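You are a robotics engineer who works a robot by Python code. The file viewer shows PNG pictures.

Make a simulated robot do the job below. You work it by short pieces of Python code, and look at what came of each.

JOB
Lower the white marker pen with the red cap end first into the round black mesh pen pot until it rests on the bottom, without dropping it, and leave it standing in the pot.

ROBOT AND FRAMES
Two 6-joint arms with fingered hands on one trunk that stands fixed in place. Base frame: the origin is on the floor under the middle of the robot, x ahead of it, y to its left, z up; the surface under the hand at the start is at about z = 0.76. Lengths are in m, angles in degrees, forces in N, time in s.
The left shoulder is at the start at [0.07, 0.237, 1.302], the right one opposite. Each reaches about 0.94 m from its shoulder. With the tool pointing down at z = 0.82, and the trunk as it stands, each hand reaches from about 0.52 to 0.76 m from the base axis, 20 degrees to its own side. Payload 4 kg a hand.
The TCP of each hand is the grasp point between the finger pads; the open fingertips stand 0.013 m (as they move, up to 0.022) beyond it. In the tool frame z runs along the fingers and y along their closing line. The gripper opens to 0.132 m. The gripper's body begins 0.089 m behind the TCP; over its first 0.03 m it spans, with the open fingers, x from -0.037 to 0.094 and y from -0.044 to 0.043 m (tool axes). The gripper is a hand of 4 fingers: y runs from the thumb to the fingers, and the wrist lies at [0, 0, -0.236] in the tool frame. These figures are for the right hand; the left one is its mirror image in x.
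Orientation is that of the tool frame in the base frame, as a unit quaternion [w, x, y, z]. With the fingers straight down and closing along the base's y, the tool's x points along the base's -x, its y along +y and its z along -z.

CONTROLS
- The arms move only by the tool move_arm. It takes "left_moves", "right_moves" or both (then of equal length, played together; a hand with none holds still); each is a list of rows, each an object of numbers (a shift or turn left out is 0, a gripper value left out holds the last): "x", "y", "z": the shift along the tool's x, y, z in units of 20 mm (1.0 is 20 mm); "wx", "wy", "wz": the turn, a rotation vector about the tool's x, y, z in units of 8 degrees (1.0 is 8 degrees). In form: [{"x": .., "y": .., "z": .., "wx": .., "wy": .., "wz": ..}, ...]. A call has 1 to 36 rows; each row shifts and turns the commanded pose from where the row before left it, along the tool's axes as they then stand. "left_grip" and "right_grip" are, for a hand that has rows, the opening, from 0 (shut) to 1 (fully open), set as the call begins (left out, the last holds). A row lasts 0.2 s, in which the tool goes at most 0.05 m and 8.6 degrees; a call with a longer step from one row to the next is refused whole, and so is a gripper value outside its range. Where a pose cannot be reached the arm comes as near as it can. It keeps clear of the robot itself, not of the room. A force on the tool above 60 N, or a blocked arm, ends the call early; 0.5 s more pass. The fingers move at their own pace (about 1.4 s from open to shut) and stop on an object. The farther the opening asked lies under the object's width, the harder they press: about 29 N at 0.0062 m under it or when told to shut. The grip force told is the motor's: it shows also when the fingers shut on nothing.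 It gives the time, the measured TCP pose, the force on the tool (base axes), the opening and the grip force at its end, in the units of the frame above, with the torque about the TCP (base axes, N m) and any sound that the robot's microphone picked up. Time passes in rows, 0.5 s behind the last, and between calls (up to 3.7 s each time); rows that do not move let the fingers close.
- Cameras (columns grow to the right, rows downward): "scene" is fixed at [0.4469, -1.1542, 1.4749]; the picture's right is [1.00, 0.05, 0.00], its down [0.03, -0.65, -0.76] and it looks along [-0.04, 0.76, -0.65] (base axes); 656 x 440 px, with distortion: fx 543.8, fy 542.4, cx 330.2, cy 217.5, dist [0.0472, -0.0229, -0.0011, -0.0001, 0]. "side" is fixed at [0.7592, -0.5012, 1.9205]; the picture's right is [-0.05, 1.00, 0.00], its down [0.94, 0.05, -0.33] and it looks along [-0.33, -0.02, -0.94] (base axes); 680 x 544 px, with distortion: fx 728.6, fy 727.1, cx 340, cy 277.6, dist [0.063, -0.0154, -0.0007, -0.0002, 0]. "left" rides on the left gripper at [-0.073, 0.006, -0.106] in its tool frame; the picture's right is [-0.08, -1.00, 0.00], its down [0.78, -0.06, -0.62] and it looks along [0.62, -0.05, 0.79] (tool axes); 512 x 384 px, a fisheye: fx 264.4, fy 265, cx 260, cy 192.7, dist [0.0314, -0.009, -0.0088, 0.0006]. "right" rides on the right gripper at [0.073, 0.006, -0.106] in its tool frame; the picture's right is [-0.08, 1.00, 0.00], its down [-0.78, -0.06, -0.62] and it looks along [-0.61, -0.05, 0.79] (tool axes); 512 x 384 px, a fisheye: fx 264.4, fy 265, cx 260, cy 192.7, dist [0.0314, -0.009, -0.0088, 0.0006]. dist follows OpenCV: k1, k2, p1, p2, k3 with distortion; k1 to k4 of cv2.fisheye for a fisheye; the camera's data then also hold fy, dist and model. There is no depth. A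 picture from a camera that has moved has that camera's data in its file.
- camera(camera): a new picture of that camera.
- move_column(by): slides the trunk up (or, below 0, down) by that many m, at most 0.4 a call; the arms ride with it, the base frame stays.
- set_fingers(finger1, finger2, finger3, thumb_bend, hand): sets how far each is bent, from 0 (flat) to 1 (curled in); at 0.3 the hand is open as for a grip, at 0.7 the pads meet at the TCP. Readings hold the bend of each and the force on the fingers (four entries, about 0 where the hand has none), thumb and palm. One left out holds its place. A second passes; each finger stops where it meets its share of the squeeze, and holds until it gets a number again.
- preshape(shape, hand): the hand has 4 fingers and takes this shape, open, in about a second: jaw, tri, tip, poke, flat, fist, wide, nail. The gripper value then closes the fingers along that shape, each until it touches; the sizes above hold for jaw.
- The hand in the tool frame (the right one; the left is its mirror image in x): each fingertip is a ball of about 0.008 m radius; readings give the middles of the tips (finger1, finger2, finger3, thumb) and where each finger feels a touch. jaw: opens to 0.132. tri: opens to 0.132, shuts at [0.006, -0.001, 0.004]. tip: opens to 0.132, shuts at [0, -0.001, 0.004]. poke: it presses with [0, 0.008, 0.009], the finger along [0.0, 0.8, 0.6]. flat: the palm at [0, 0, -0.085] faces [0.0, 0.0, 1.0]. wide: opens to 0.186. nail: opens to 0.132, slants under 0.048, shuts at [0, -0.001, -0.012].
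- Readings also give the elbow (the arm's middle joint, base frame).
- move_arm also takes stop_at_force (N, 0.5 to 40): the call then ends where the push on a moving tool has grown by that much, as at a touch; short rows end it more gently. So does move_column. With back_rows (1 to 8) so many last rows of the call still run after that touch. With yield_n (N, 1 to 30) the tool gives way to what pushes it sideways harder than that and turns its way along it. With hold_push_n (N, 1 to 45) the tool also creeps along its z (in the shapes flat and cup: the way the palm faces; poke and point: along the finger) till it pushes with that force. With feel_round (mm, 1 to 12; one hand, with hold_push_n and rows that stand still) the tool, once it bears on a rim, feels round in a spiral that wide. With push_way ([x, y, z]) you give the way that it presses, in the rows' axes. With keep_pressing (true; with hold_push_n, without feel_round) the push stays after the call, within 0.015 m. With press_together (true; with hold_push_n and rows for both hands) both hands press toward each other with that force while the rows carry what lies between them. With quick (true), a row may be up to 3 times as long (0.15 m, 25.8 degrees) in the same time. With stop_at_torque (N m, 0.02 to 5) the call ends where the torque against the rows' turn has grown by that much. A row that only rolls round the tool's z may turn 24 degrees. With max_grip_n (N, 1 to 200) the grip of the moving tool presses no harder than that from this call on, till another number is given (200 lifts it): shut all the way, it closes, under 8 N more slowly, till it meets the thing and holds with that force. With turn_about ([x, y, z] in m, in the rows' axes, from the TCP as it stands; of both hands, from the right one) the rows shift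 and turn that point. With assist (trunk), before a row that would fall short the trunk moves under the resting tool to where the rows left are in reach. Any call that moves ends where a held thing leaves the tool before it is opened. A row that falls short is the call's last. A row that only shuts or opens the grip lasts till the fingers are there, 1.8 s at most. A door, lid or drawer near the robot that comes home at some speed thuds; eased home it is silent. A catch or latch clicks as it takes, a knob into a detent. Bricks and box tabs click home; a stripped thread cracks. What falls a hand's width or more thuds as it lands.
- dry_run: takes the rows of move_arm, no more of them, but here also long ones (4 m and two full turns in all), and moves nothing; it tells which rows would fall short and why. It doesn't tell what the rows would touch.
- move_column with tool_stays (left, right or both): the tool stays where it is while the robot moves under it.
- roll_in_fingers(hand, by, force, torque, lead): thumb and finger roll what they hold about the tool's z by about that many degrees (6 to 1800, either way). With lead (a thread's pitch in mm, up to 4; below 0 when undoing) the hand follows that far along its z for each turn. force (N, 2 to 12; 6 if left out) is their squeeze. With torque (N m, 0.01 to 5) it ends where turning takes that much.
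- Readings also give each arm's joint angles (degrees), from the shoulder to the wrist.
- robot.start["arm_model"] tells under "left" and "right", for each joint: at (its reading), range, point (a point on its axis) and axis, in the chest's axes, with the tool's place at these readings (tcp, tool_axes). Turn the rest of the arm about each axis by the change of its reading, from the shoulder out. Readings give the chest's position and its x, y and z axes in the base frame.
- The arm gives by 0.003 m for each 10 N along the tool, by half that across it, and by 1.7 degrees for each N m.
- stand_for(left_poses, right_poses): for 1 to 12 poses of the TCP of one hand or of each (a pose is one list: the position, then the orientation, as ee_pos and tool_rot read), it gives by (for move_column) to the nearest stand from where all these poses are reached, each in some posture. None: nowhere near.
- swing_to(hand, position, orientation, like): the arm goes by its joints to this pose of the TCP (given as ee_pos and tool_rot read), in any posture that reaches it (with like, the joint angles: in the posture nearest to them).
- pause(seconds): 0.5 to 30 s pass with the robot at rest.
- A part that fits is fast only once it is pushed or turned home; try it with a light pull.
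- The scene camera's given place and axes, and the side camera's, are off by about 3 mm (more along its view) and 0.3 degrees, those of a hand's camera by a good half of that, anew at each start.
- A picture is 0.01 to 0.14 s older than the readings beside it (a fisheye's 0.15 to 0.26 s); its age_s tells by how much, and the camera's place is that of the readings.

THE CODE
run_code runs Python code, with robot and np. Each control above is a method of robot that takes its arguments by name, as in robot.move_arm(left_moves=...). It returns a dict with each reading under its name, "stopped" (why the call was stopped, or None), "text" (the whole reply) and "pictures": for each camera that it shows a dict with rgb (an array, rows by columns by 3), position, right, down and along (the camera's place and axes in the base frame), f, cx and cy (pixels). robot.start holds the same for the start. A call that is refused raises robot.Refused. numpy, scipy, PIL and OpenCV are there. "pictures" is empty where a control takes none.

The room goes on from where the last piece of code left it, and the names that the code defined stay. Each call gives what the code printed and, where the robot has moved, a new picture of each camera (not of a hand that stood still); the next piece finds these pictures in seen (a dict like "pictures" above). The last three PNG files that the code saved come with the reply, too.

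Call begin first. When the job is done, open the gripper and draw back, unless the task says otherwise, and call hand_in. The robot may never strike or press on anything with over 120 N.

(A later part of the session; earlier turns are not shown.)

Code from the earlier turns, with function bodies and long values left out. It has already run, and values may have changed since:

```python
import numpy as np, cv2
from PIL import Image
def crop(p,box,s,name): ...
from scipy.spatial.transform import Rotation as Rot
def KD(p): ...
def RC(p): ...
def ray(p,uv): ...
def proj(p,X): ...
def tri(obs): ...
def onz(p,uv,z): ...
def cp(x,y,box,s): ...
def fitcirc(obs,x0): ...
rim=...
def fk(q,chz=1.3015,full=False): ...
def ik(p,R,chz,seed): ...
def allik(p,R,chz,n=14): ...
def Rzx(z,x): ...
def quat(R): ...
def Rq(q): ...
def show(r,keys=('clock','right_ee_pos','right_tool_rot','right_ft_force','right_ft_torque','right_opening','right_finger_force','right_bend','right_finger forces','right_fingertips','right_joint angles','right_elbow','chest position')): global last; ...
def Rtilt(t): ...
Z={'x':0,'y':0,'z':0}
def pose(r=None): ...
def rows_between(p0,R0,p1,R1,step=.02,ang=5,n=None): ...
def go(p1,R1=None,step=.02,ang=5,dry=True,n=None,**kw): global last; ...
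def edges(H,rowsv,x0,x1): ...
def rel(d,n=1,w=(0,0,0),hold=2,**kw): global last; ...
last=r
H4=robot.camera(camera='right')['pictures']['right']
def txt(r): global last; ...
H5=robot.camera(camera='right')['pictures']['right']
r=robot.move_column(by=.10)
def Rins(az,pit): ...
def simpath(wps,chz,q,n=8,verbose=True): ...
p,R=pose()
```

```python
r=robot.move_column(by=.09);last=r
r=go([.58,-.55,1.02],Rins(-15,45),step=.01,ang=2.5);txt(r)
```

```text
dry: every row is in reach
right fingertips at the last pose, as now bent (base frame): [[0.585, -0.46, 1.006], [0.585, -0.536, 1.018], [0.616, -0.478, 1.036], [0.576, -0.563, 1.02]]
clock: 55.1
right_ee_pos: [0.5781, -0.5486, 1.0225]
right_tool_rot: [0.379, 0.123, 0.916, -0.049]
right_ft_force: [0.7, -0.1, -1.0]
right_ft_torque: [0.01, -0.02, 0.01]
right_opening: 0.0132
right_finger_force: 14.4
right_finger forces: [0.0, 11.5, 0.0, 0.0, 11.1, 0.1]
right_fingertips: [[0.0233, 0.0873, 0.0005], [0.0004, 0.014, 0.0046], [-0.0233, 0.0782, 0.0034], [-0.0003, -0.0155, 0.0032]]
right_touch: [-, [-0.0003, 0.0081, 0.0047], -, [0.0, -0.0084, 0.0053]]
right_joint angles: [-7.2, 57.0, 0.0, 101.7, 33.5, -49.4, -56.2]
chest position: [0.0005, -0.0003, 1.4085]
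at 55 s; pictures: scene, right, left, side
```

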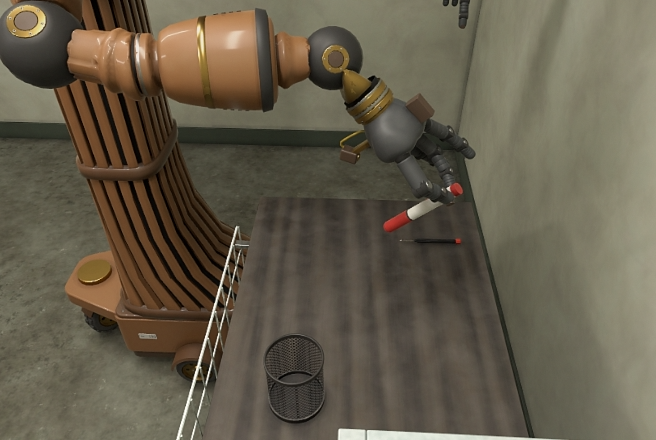

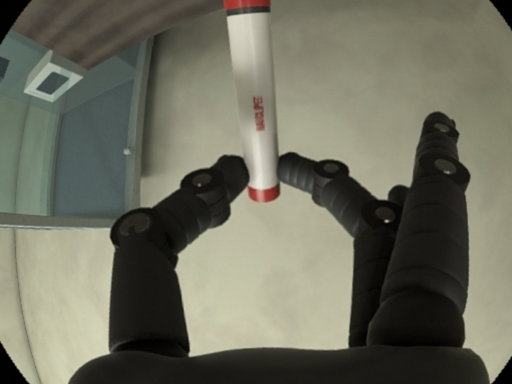

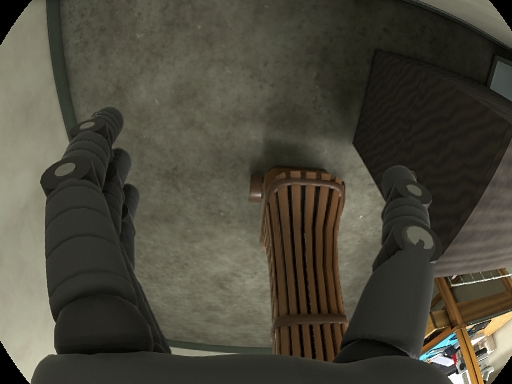

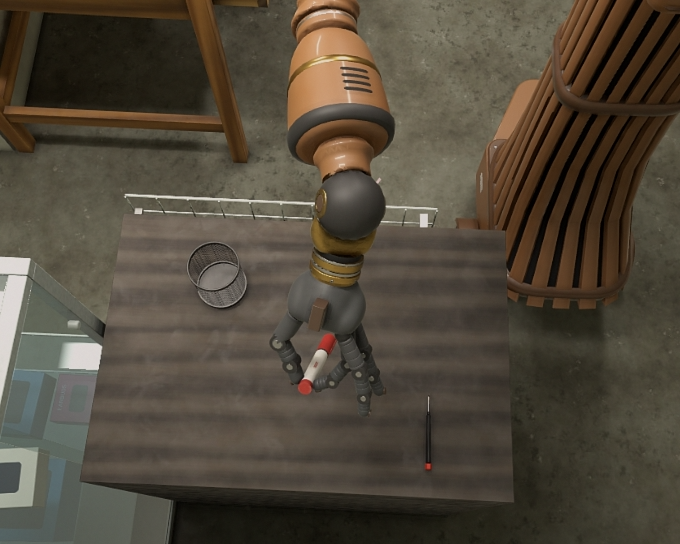

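```python
r=go([.385,-.742,1.025],Rins(-75,10),step=.01,ang=2.2);last=r
r=robot.pause(seconds=1.0);txt(r)
A={c:robot.camera(camera=c)['pictures'][c] for c in ['scene','side','right']}
crop(A['scene'],(230,220,370,440),5,'a.png')
crop(A['side'],(120,190,300,330),6,'b.png')
Image.fromarray(A['right']['rgb']).resize((1024,768),Image.LANCZOS).save('c.png')
```

```text
dry: every row is in reach
right fingertips at the last pose, as now bent (base frame): [[0.467, -0.715, 1.002], [0.399, -0.743, 1.024], [0.461, -0.728, 1.047], [0.37, -0.748, 1.024]]
clock: 62.8
right_ee_pos: [0.3844, -0.7401, 1.0236]
right_tool_rot: [0.509, 0.467, 0.607, -0.392]
right_ft_force: [0.1, 0.7, 0.0]
right_mean force: [-0.21, -0.08, -0.18]
right_ft_torque: [-0.04, 0.02, -0.01]
right_opening: 0.0138
right_finger_force: 13.7
right_finger forces: [0.1, 12.7, 0.0, 0.1, 12.2, 0.0]
right_fingertips: [[0.0233, 0.0873, 0.0005], [0.0004, 0.014, 0.0046], [-0.0233, 0.0782, 0.0034], [0.0002, -0.0144, 0.0033]]
right_touch: [-, [-0.0003, 0.0092, 0.0053], -, [0.0, -0.0072, 0.0046]]
right_joint angles: [-24.4, 53.1, 0.0, 96.8, -32.9, -78.1, 18.7]
chest position: [0.0003, -0.0007, 1.4085]
at 63 s; pictures: scene, right, side, a.png, b.png, c.png
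```

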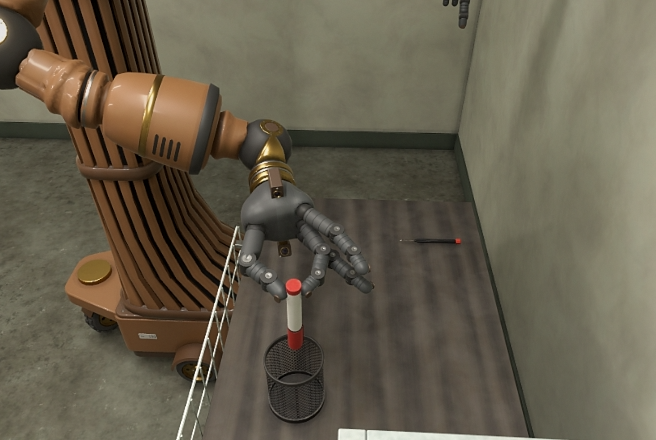

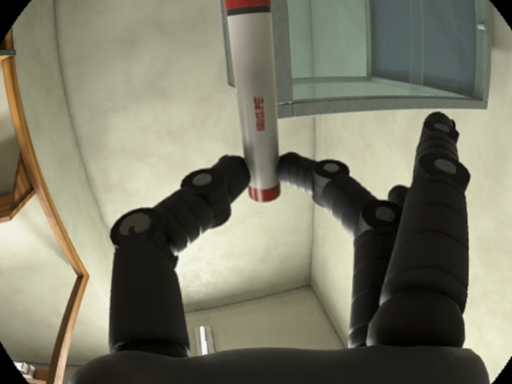

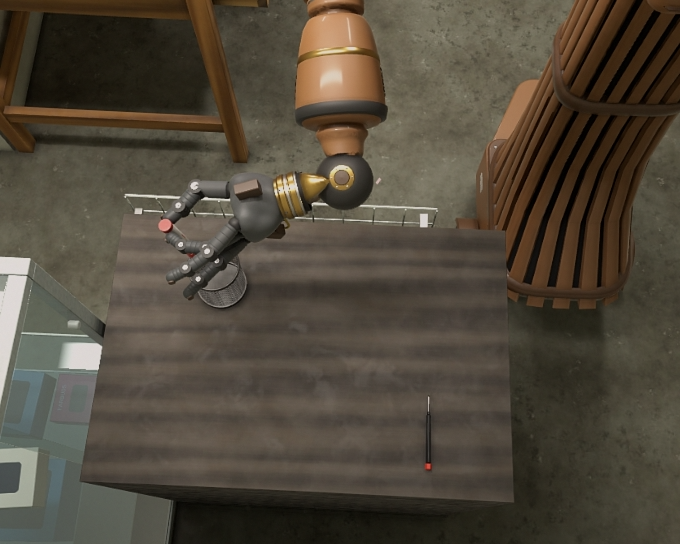

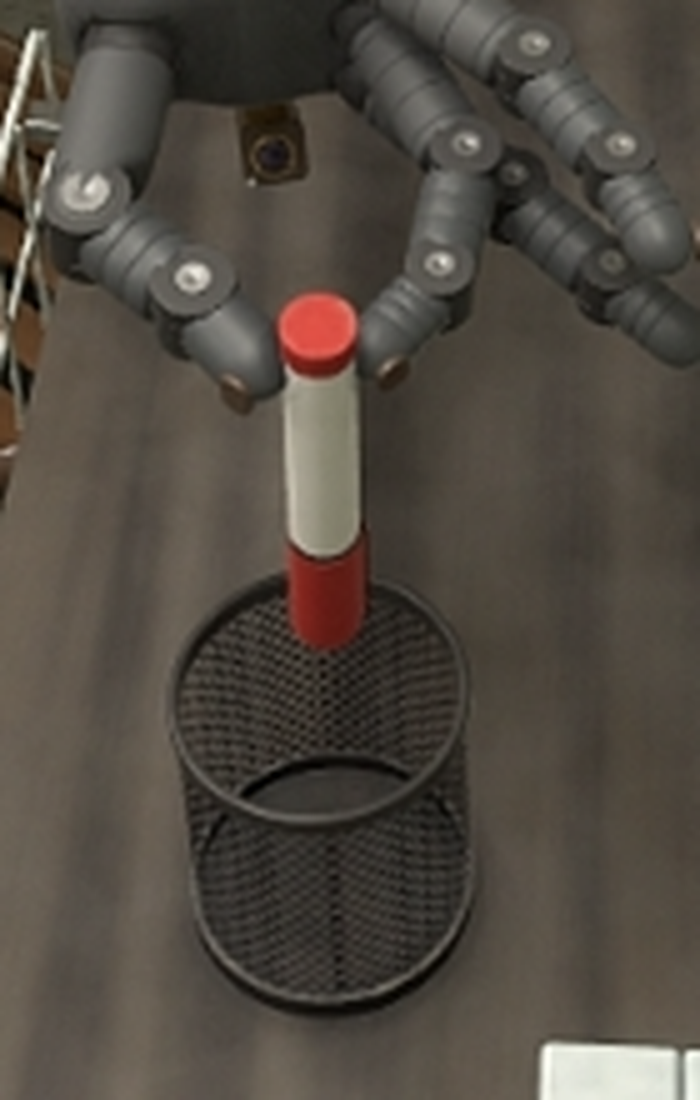

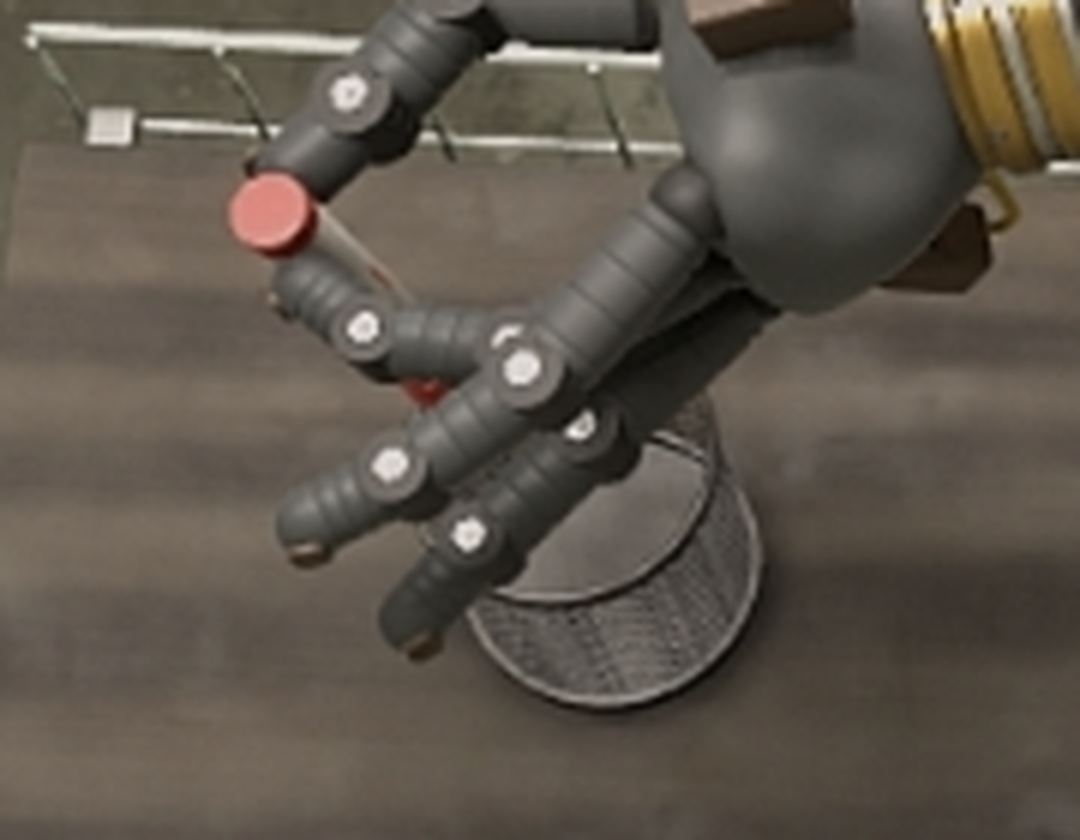

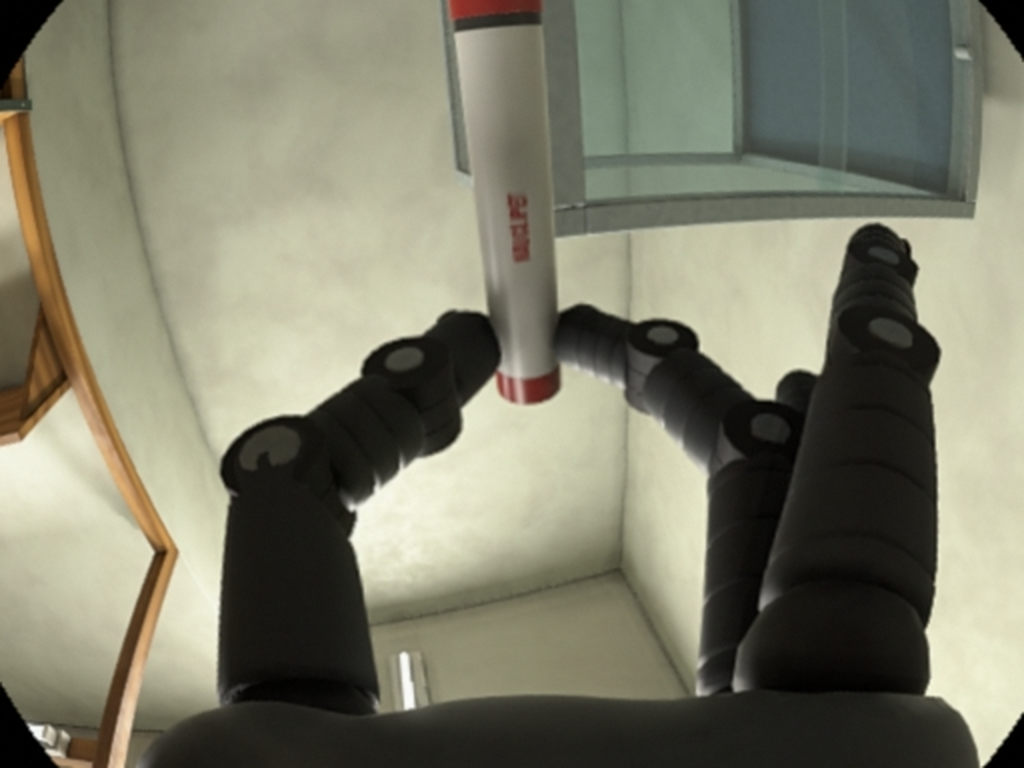

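```python
p,R=pose()
top,e=tri([(A['scene'],cp(318,324,(230,220),5)),(A['side'],cp(269,211,(120,190),6))]);print('top',top,e,R.T@(top-p))
ce,e=tri([(A['scene'],cp(327,622,(230,220),5)),(A['side'],cp(425,372,(120,190),6))]);print('cap end',ce,e,R.T@(ce-p))
for nm,t in [('top',[-.019,0,.004]),('cap',[.119,-.001,.007])]: print(nm,p+R@t)
print('rim',fitcirc(rim[:2],[.39,-.73,.85,.04]))
```

```text
top [ 0.3877 -0.7511  1.0329] [0.0011055464039356534, 0.001105546403935695] [-0.0111  0.0004  0.0097]
cap end [ 0.3816 -0.7413  0.9142] [0.0013006992592229083, 0.0013006992592229604] [ 0.1076 -0.0029  0.0195]
top [ 0.3863 -0.7471  1.0416]
cap [ 0.3798 -0.727   0.9052]
rim (array([ 0.377 , -0.7186,  0.8509,  0.04  ]), np.float64(0.0016606732521402406))
at 63 s; pictures: none, as the robot has not moved
```

```python
off=top-(p+R@[-.019,0,.004]);print('off',off)
def circ(c,ax,r,n=40):
    ax=np.array(ax,float);ax/=np.linalg.norm(ax);a=np.cross(ax,[1,0,0]);a/=np.linalg.norm(a);b=np.cross(ax,a)
    t=np.linspace(0,2*np.pi,n);return c+r*(np.outer(np.cos(t),a)+np.outer(np.sin(t),b))
def over(pic,box,s,curves,name=None):
    im=np.array(Image.fromarray(pic['rgb']).crop(box).resize(((box[2]-box[0])*s,(box[3]-box[1])*s),Image.LANCZOS))
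    for c in curves:
        uv=(proj(pic,c)-box[:2]+.5)*s-.5
        cv2.polylines(im,[np.round(uv).astype(np.int32)],False,(0,255,0),1)
    if name: Image.fromarray(im).save(name)
    return im
def mk(p,R,droop=1.5):
    ax=R@[np.cos(np.radians(droop)),-.005,np.sin(np.radians(droop))];t=p+R@[-.019,0,.004]+off
    return [circ(t,ax,.0085),circ(t+ax*.0895,ax,.0085),circ(t+ax*.138,ax,.008)]
potc=[circ(np.array([.377,-.7186,.8509]),[0,0,1],.04),circ(np.array([.3768,-.7187,.762]),[0,0,1],.04)]
over(A['scene'],(255,265,335,430),7,mk(p,R)+potc,'a.png')
over(A['side'],(145,205,255,315),9,mk(p,R)+potc,'b.png');
```

```text
off [ 0.0015 -0.004  -0.0088]
at 63 s; pictures: a.png, b.png
```

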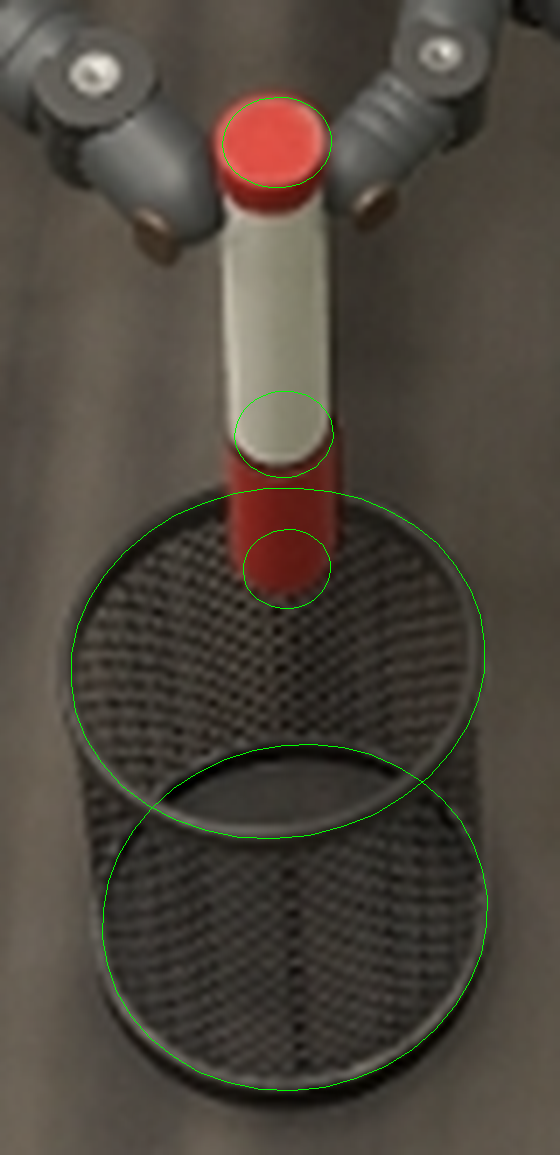

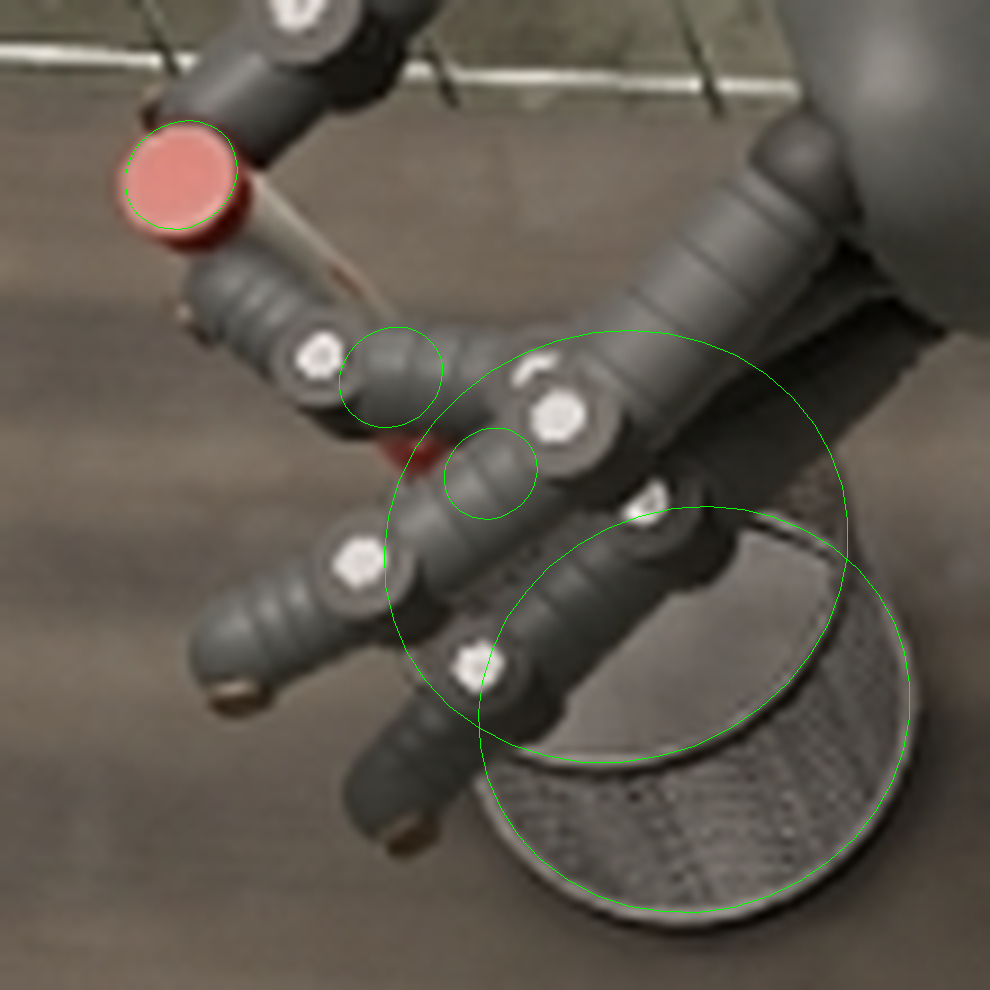

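```python
Ri=Rins(-75,10)
r=go([.3825,-.7345,1.01],Ri,step=.004,dry=False);last=r
r=go([.3825,-.7345,.95],Ri,step=.004,stop_at_force=3);txt(r)
r=robot.pause(seconds=.6);last=r
def look(droop=.5):
    A={c:robot.camera(camera=c)['pictures'][c] for c in ['scene','side']}
    p,R=pose()
    over(A['scene'],(245,280,355,430),7,mk(p,R,droop),'a.png')
    over(A['side'],(150,205,270,325),8,mk(p,R,droop),'b.png')
    return A
A=look()
```

```text
dry: every row is in reach
right fingertips at the last pose, as now bent (base frame): [[0.466, -0.708, 0.925], [0.398, -0.735, 0.947], [0.46, -0.72, 0.97], [0.371, -0.741, 0.948]]
clock: 67.7
right_ee_pos: [0.3829, -0.7334, 0.9481]
right_tool_rot: [0.51, 0.466, 0.606, -0.393]
right_ft_force: [-0.4, 0.5, -0.5]
right_ft_torque: [0.04, 0.01, -0.02]
right_opening: 0.0138
right_finger_force: 13.6
right_finger forces: [0.1, 12.6, 0.1, 0.0, 12.2, 0.1]
right_fingertips: [[0.0233, 0.0873, 0.0005], [0.0004, 0.014, 0.0046], [-0.0233, 0.0782, 0.0034], [0.0002, -0.0144, 0.0033]]
right_touch: [-, [-0.0009, 0.0088, 0.0048], -, [-0.0002, -0.0081, 0.0051]]
right_joint angles: [-17.4, 39.8, 0.0, 84.1, -46.4, -68.8, 19.8]
chest position: [0.0002, -0.0007, 1.4085]
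at 68 s; pictures: scene, right, side, a.png, b.png
```

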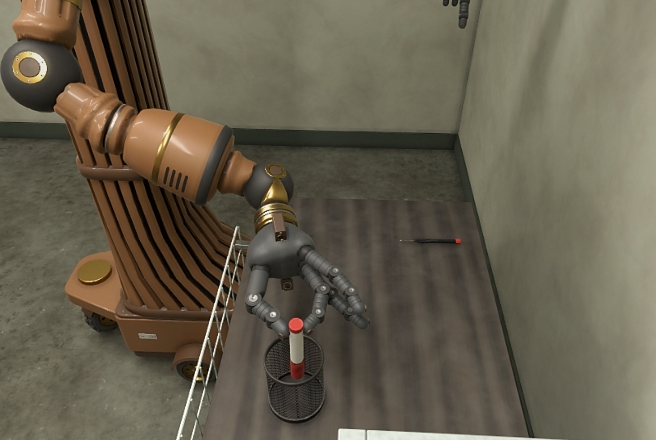

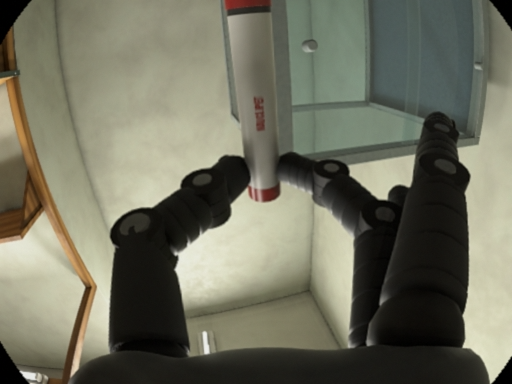

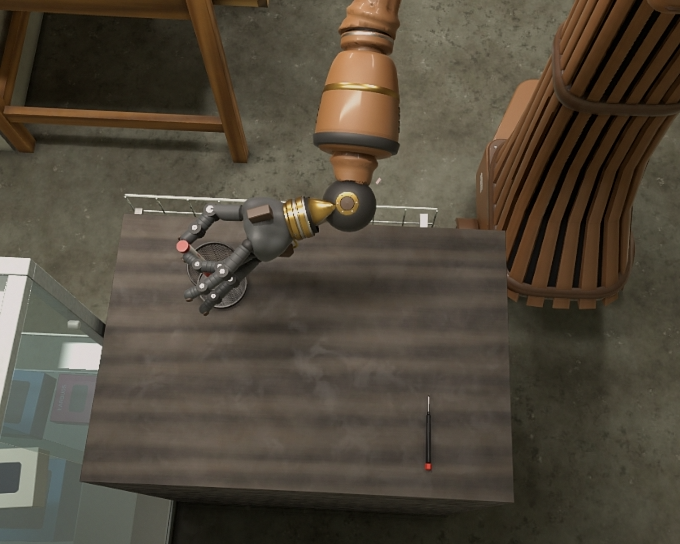

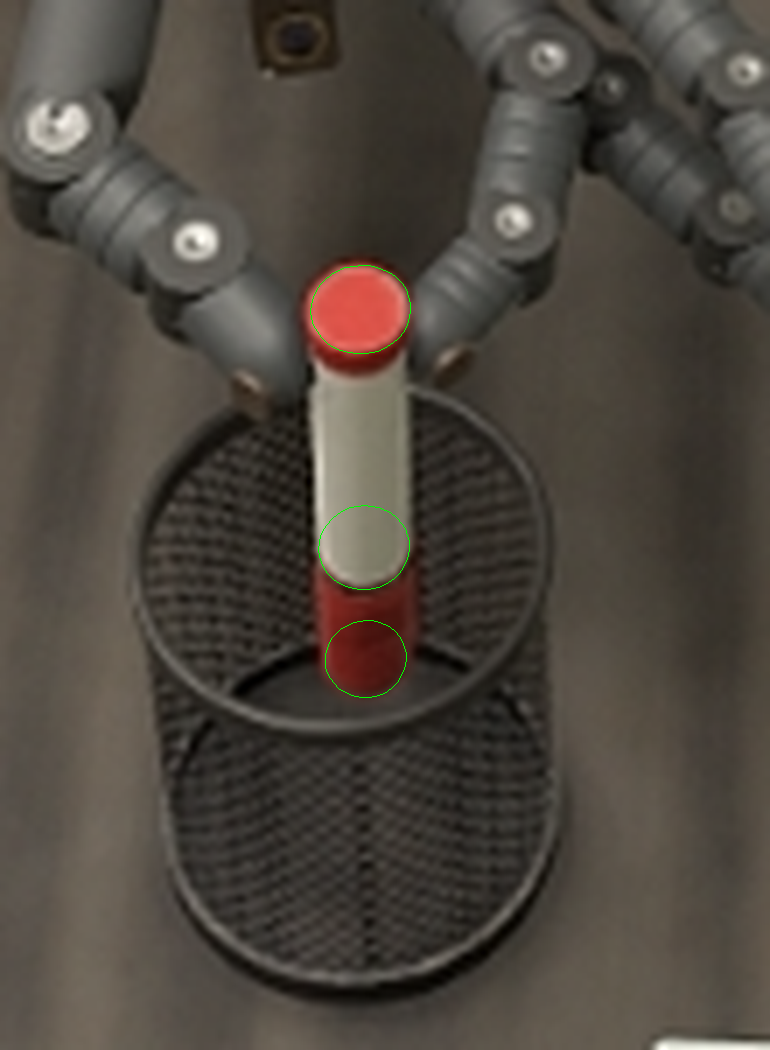

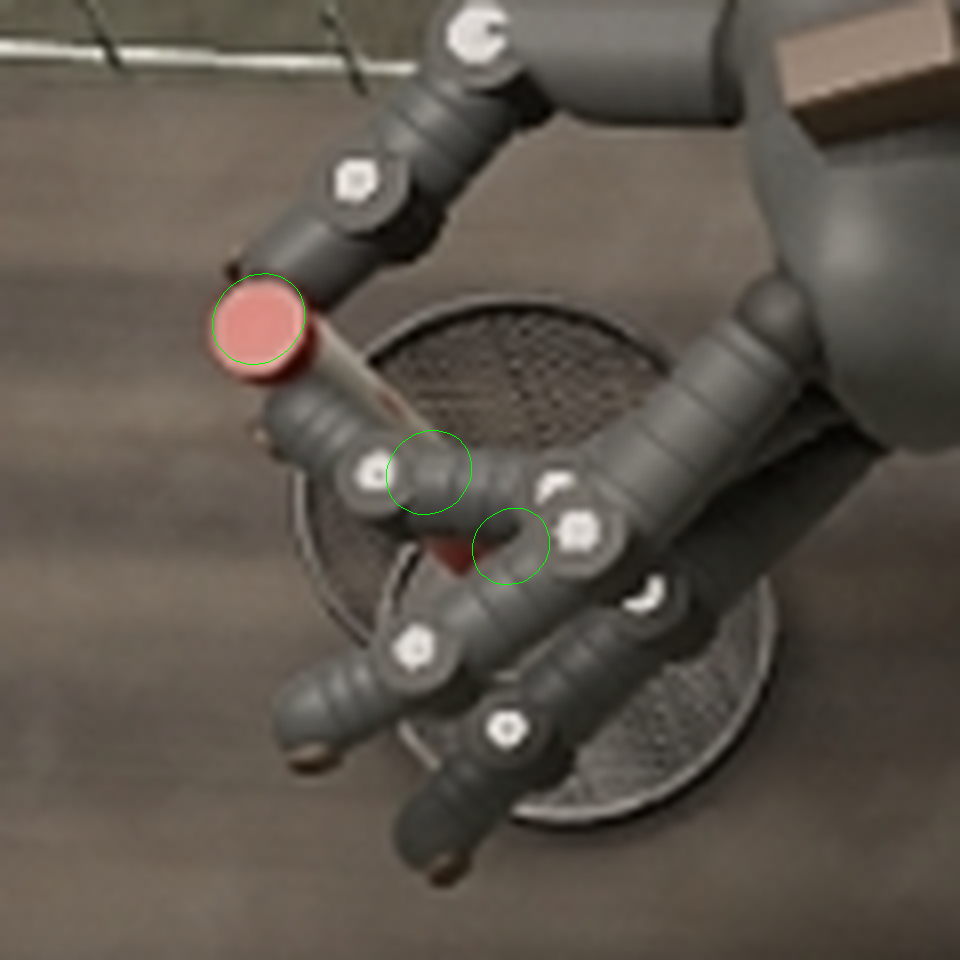

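```python
def capend(p,R): return p+R@[.119,-.0007,.005]+off
p,R=pose();print('cap end now (cam frame)',capend(p,R))
Rf=Rins(-75,14.5);fw=np.array([np.cos(np.radians(-75)),np.sin(np.radians(-75)),0])
C=np.array([.3765,-.7186,.769])+fw*.002
pt=C-off-Rf@[.119,-.0007,.005];print(pt)
r=go(pt,Rf,step=.003,stop_at_force=3);txt(r)
r=robot.pause(seconds=1.0);txt(r)
p,R=pose();print('cap end now (cam frame)',capend(p,R))
A=look()
```

```text
cap end now (cam frame) [ 0.3795 -0.7225  0.8211]
[ 0.3827 -0.7405  0.8942]
dry: every row is in reach
right fingertips at the last pose, as now bent (base frame): [[0.466, -0.713, 0.872], [0.398, -0.742, 0.893], [0.461, -0.729, 0.916], [0.37, -0.747, 0.894]]
clock: 72.4
right_ee_pos: [0.3841, -0.742, 0.893]
right_tool_rot: [0.487, 0.482, 0.625, -0.374]
right_ft_force: [-0.9, 0.5, -0.3]
right_ft_torque: [0.02, 0.03, 0.0]
right_opening: 0.0138
right_finger_force: 14.0
right_finger forces: [0.0, 12.8, 0.1, 0.0, 12.3, 0.0]
right_fingertips: [[0.0233, 0.0873, 0.0005], [0.0004, 0.014, 0.0046], [-0.0233, 0.0782, 0.0034], [0.0002, -0.0144, 0.0033]]
right_touch: [-, [-0.0005, 0.0091, 0.0055], -, [-0.0004, -0.0074, 0.0054]]
right_joint angles: [-13.2, 36.2, 0.0, 74.6, -47.3, -61.6, 21.6]
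chest position: [0.0003, -0.0006, 1.4085]
clock: 73.4
right_ee_pos: [0.3842, -0.7418, 0.8932]
right_tool_rot: [0.488, 0.481, 0.625, -0.373]
right_ft_force: [0.0, 0.6, -0.3]
right_mean force: [-0.28, 0.0, 0.22]
right_ft_torque: [-0.01, 0.01, -0.03]
right_opening: 0.0138
right_finger_force: 13.6
right_finger forces: [0.0, 12.6, 0.0, 0.0, 12.2, 0.1]
right_fingertips: [[0.0233, 0.0873, 0.0005], [0.0004, 0.014, 0.0046], [-0.0233, 0.0782, 0.0034], [0.0002, -0.0144, 0.0033]]
right_touch: [-, [0.0001, 0.0089, 0.0053], -, [0.0, -0.0078, 0.0051]]
right_joint angles: [-13.2, 36.2, 0.0, 74.6, -47.3, -61.6, 21.5]
chest position: [0.0002, -0.0006, 1.4085]
cap end now (cam frame) [ 0.3791 -0.7224  0.7678]
at 73 s; pictures: scene, right, side, a.png, b.png
```

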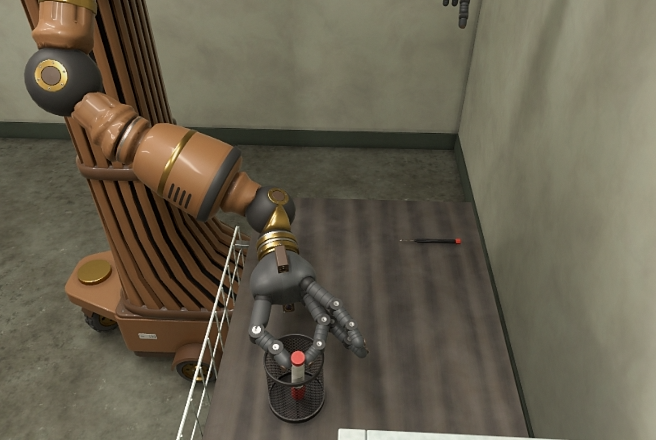

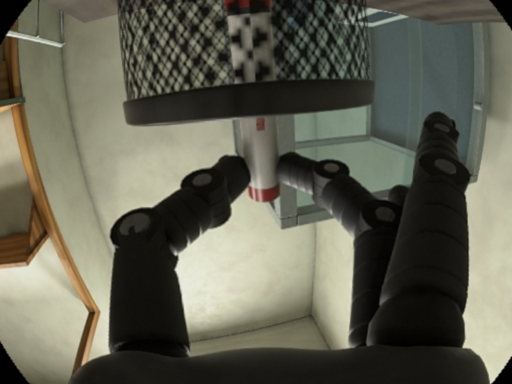

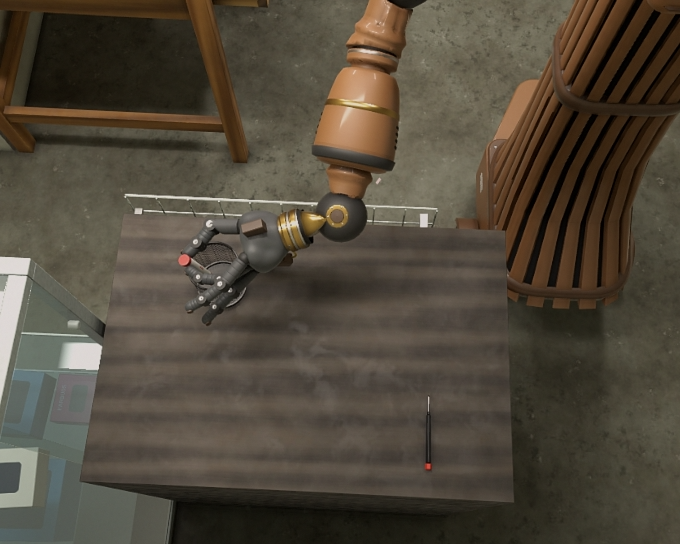

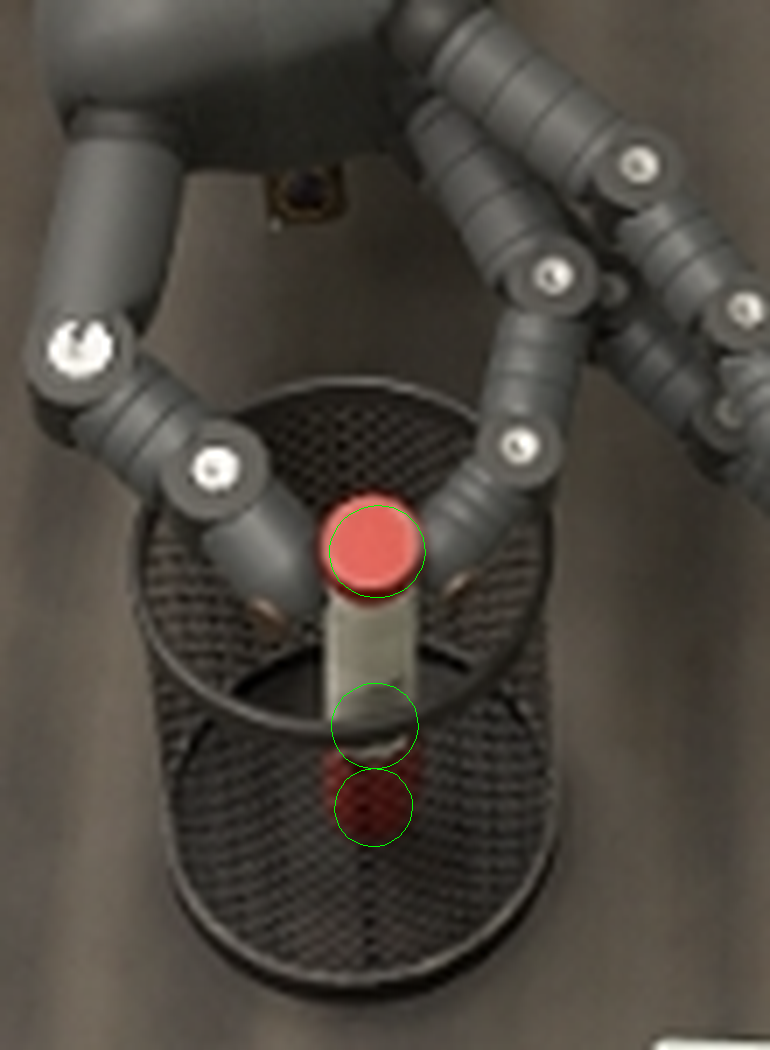

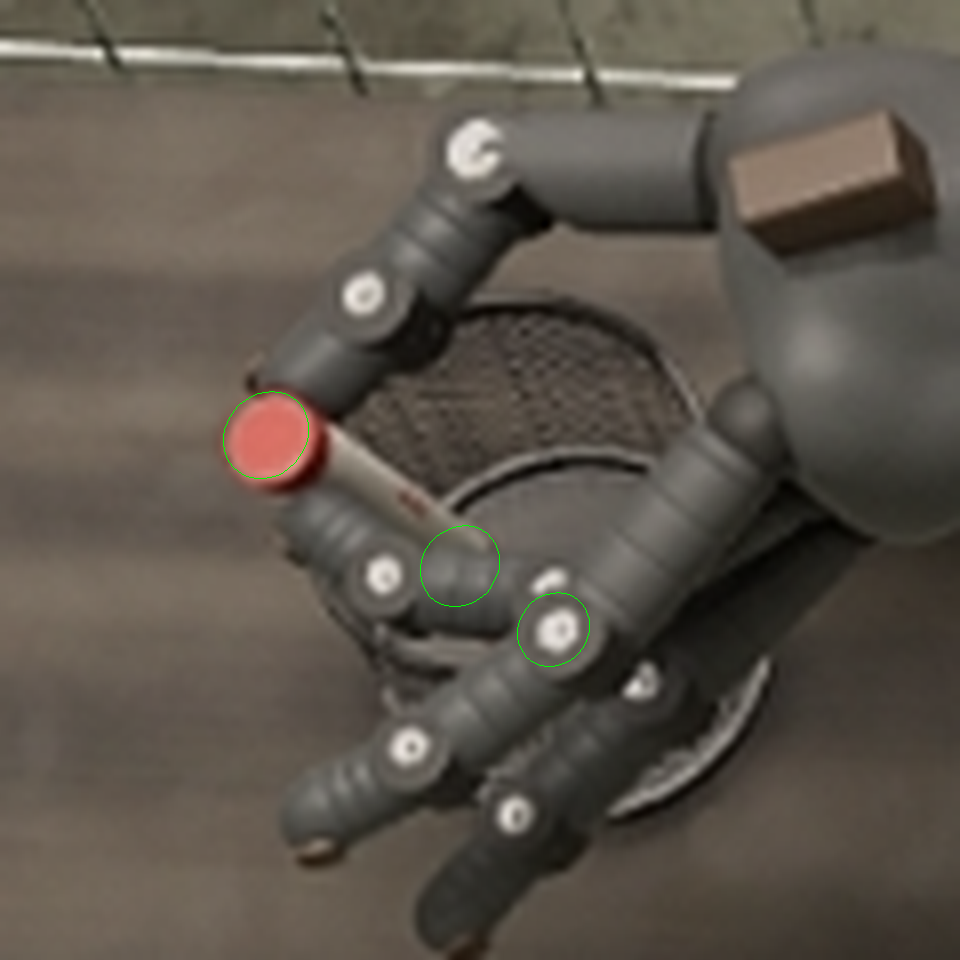

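```python
p,R=pose()
r=go(p+[0,0,-.018],R,n=36,dry=False,stop_at_force=1.5);txt(r)
r=robot.pause(seconds=1.5);txt(r)
p,R=pose();print('cap end now (cam frame)',capend(p,R))
A=look()
H6=robot.camera(camera='right')['pictures']['right']
Image.fromarray(H6['rgb']).resize((1536,1152),Image.LANCZOS).save('c.png')
```

```text
clock: 78.6
right_ee_pos: [0.3832, -0.7412, 0.8845]
right_tool_rot: [0.488, 0.481, 0.625, -0.373]
right_ft_force: [1.0, 0.6, -1.9]
right_ft_torque: [0.01, -0.03, -0.03]
right_opening: 0.0138
right_finger_force: 13.7
right_finger forces: [0.0, 12.8, 0.0, 0.0, 12.2, 0.0]
right_fingertips: [[0.0233, 0.0873, 0.0005], [0.0004, 0.014, 0.0046], [-0.0233, 0.0782, 0.0034], [0.0002, -0.0144, 0.0033]]
right_touch: [-, [0.0001, 0.009, 0.0048], -, [-0.0001, -0.008, 0.0053]]
right_joint angles: [-12.4, 35.1, 0.0, 72.6, -48.9, -60.6, 22.5]
chest position: [0.0003, -0.0007, 1.4085]
stopped in row 23 (right hand): the force on the tool changed by as much as was asked; the commanded pose now lies on the row's line, as far along as the tool got
clock: 80.1
right_ee_pos: [0.3833, -0.7412, 0.8846]
right_tool_rot: [0.488, 0.481, 0.625, -0.373]
right_ft_force: [0.2, -0.3, -0.8]
right_mean force: [0.01, 0.14, -0.48]
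right_ft_torque: [-0.01, -0.01, 0.0]
right_opening: 0.0138
right_finger_force: 13.8
right_finger forces: [0.0, 12.7, 0.0, 0.1, 12.3, 0.1]
right_fingertips: [[0.0233, 0.0873, 0.0005], [0.0004, 0.014, 0.0046], [-0.0233, 0.0782, 0.0034], [0.0002, -0.0144, 0.0033]]
right_touch: [-, [-0.0002, 0.009, 0.0055], -, [0.0001, -0.0078, 0.0053]]
right_joint angles: [-12.3, 35.1, 0.0, 72.6, -49.0, -60.6, 22.5]
chest position: [0.0003, -0.0006, 1.4085]
cap end now (cam frame) [ 0.3782 -0.7218  0.7592]
at 80 s; pictures: scene, right, side, a.png, b.png, c.png
```

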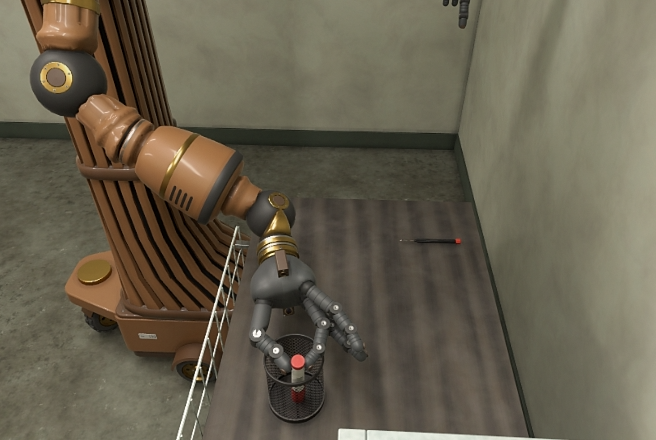

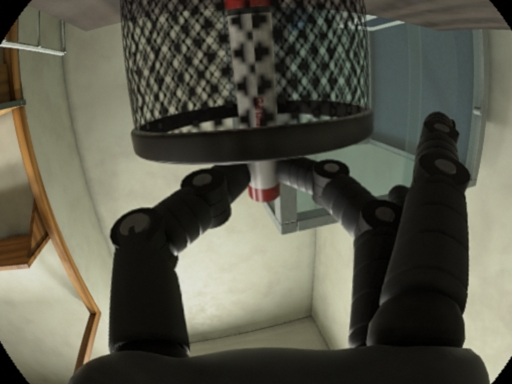

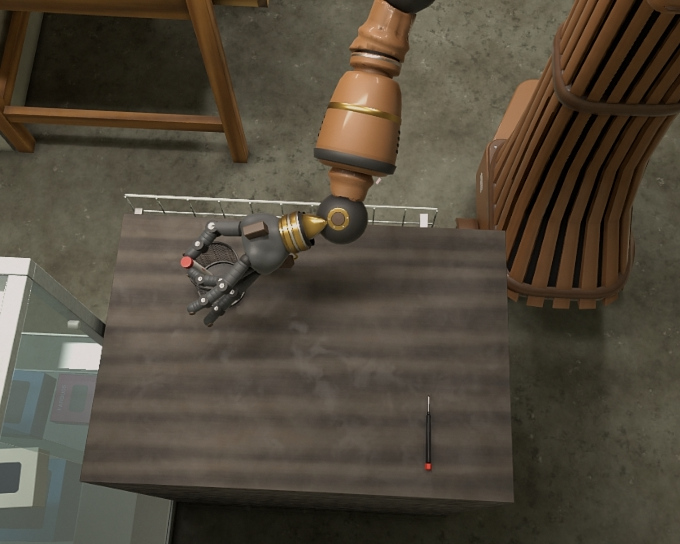

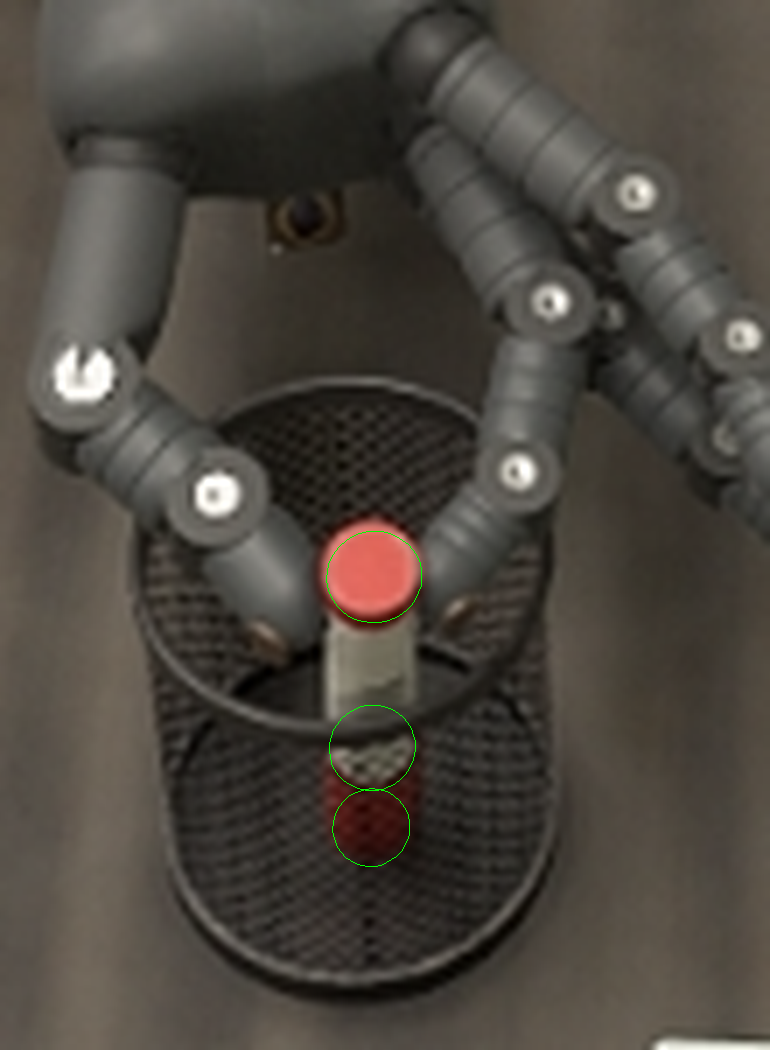

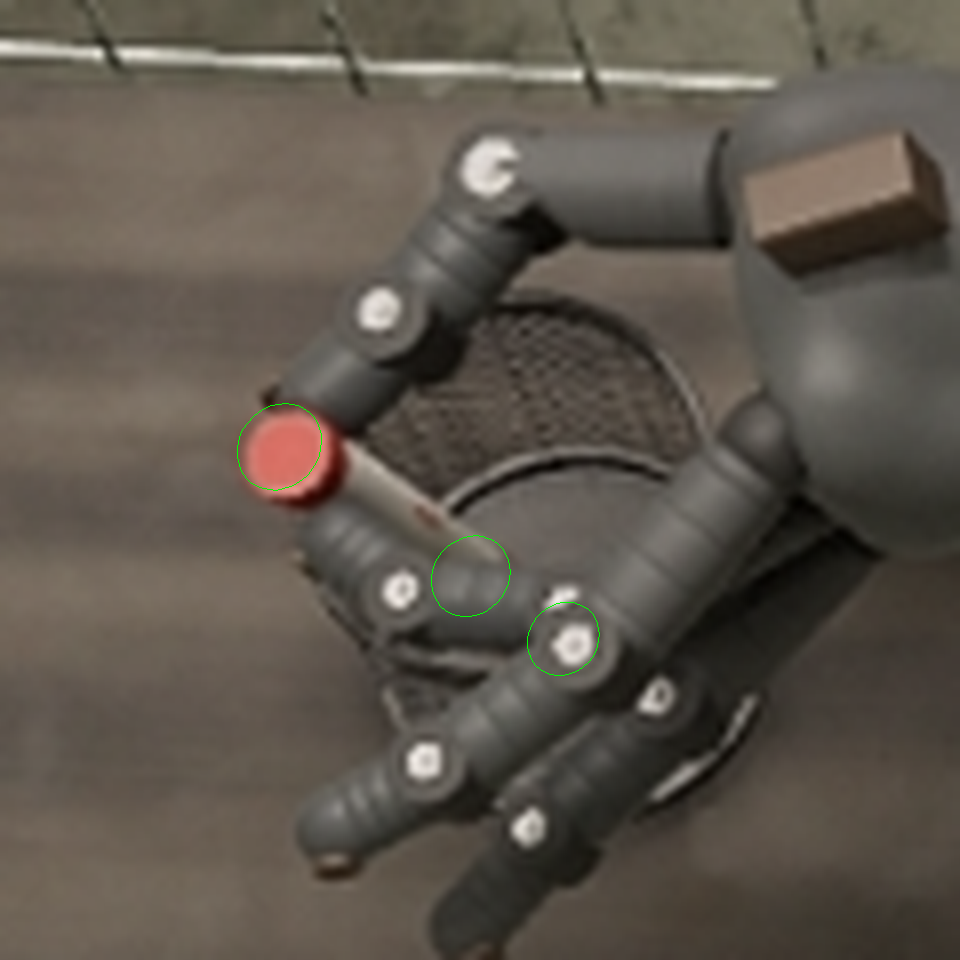

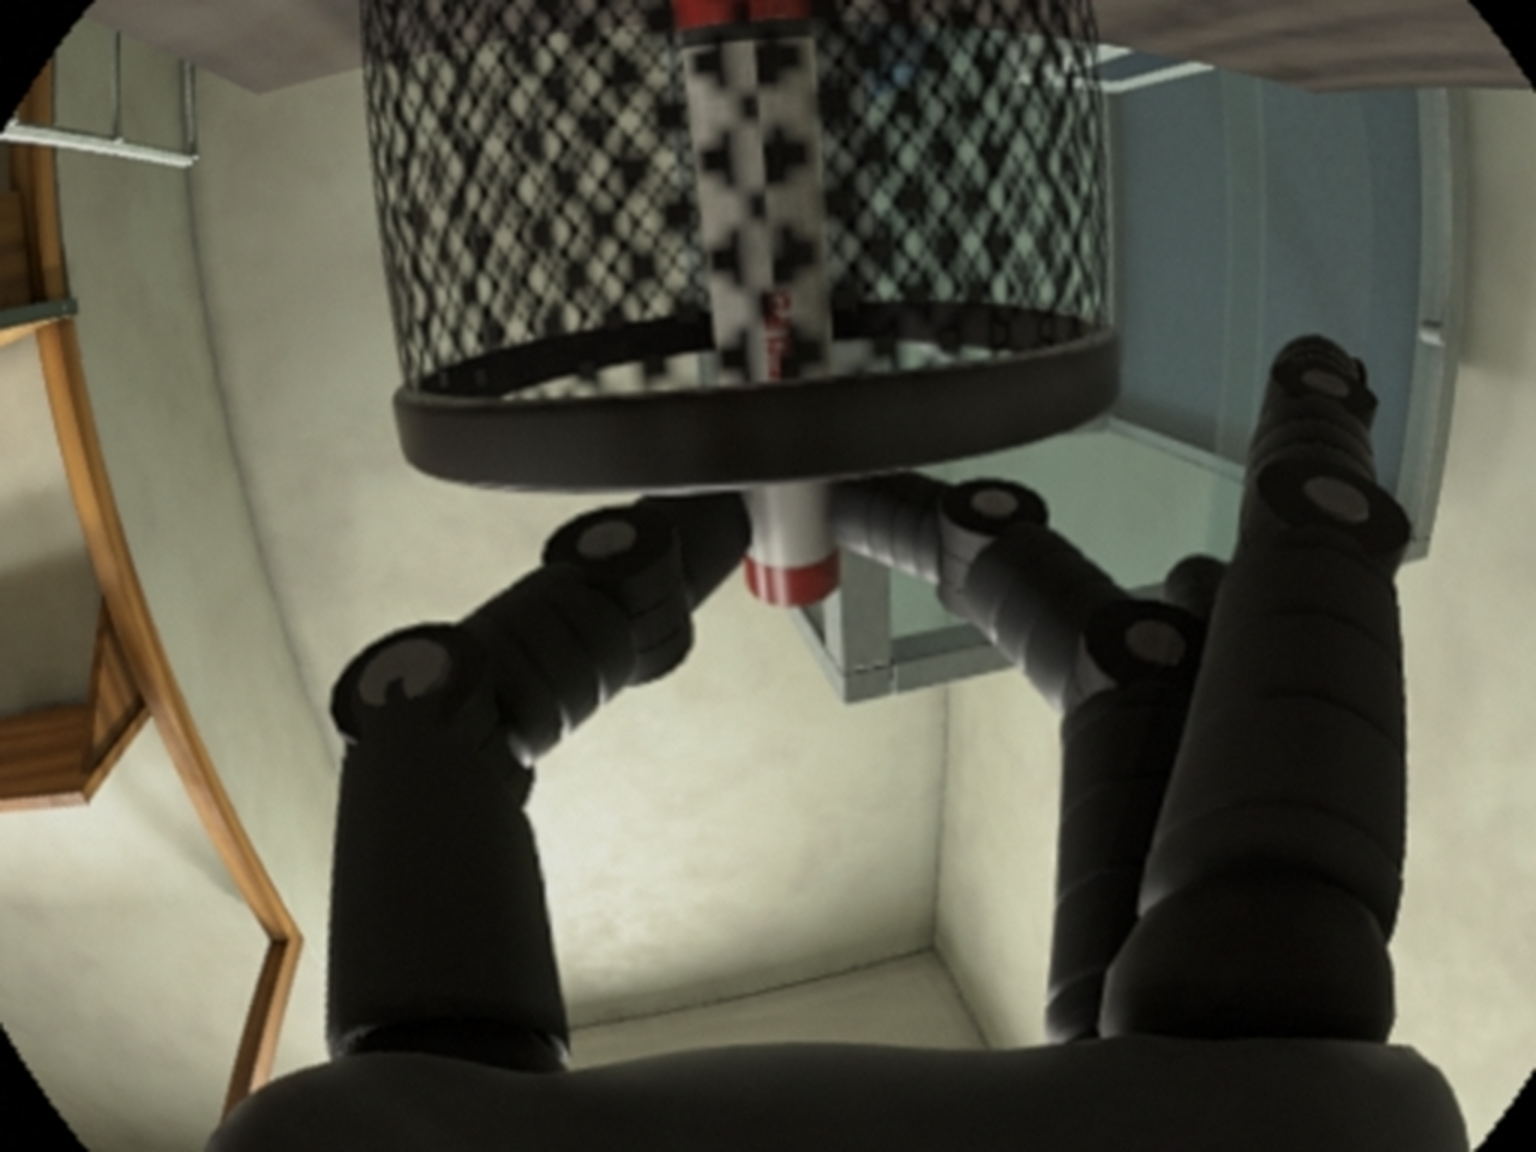

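```python
def mean(r): return np.array(r['right_mean force'])
for i in range(8):
    p,R=pose()
    d=R.T@np.array([0,0,-.0007])
    r=rel(d,n=1,hold=7)
    p,R=pose();print(i,p,mean(r),r['right_ft_torque'],r['right_finger forces'],r['right_fingertips'][1],r['right_fingertips'][3],r['stopped'])
    if mean(r)[2]>.8: break
r=robot.pause(seconds=1.5);txt(r)
p,R=pose();print('cap end now (cam frame)',capend(p,R))
A=look()
H7=robot.camera(camera='right')['pictures']['right']
Image.fromarray(H7['rgb']).resize((1536,1152),Image.LANCZOS).save('c.png')
```

```text
0 [ 0.3849 -0.7418  0.8842] [ 0.11 -0.5   2.5 ] [0.02, -0.01, 0.0] [0.1, 12.7, 0.0, 0.0, 12.4, 0.1] [0.0004, 0.014, 0.0046] [0.0002, -0.0144, 0.0033] None
clock: 83.2
right_ee_pos: [0.3849, -0.7419, 0.8842]
right_tool_rot: [0.488, 0.481, 0.625, -0.373]
right_ft_force: [0.9, 0.1, 2.6]
right_mean force: [-0.11, -0.28, 2.42]
right_ft_torque: [-0.01, 0.0, 0.02]
right_opening: 0.0138
right_finger_force: 14.6
right_finger forces: [0.0, 12.7, 0.0, 0.0, 12.4, 0.0]
right_fingertips: [[0.0233, 0.0873, 0.0005], [0.0004, 0.014, 0.0046], [-0.0233, 0.0782, 0.0034], [0.0002, -0.0144, 0.0033]]
right_touch: [-, [0.0004, 0.0092, 0.0048], -, [0.0005, -0.0076, 0.005]]
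right_joint angles: [-12.1, 35.1, 0.0, 72.1, -49.2, -60.4, 22.7]
chest position: [-0.0, -0.0002, 1.4085]
cap end now (cam frame) [ 0.3798 -0.7225  0.7588]
at 83 s; pictures: scene, side, a.png, b.png, c.png
```

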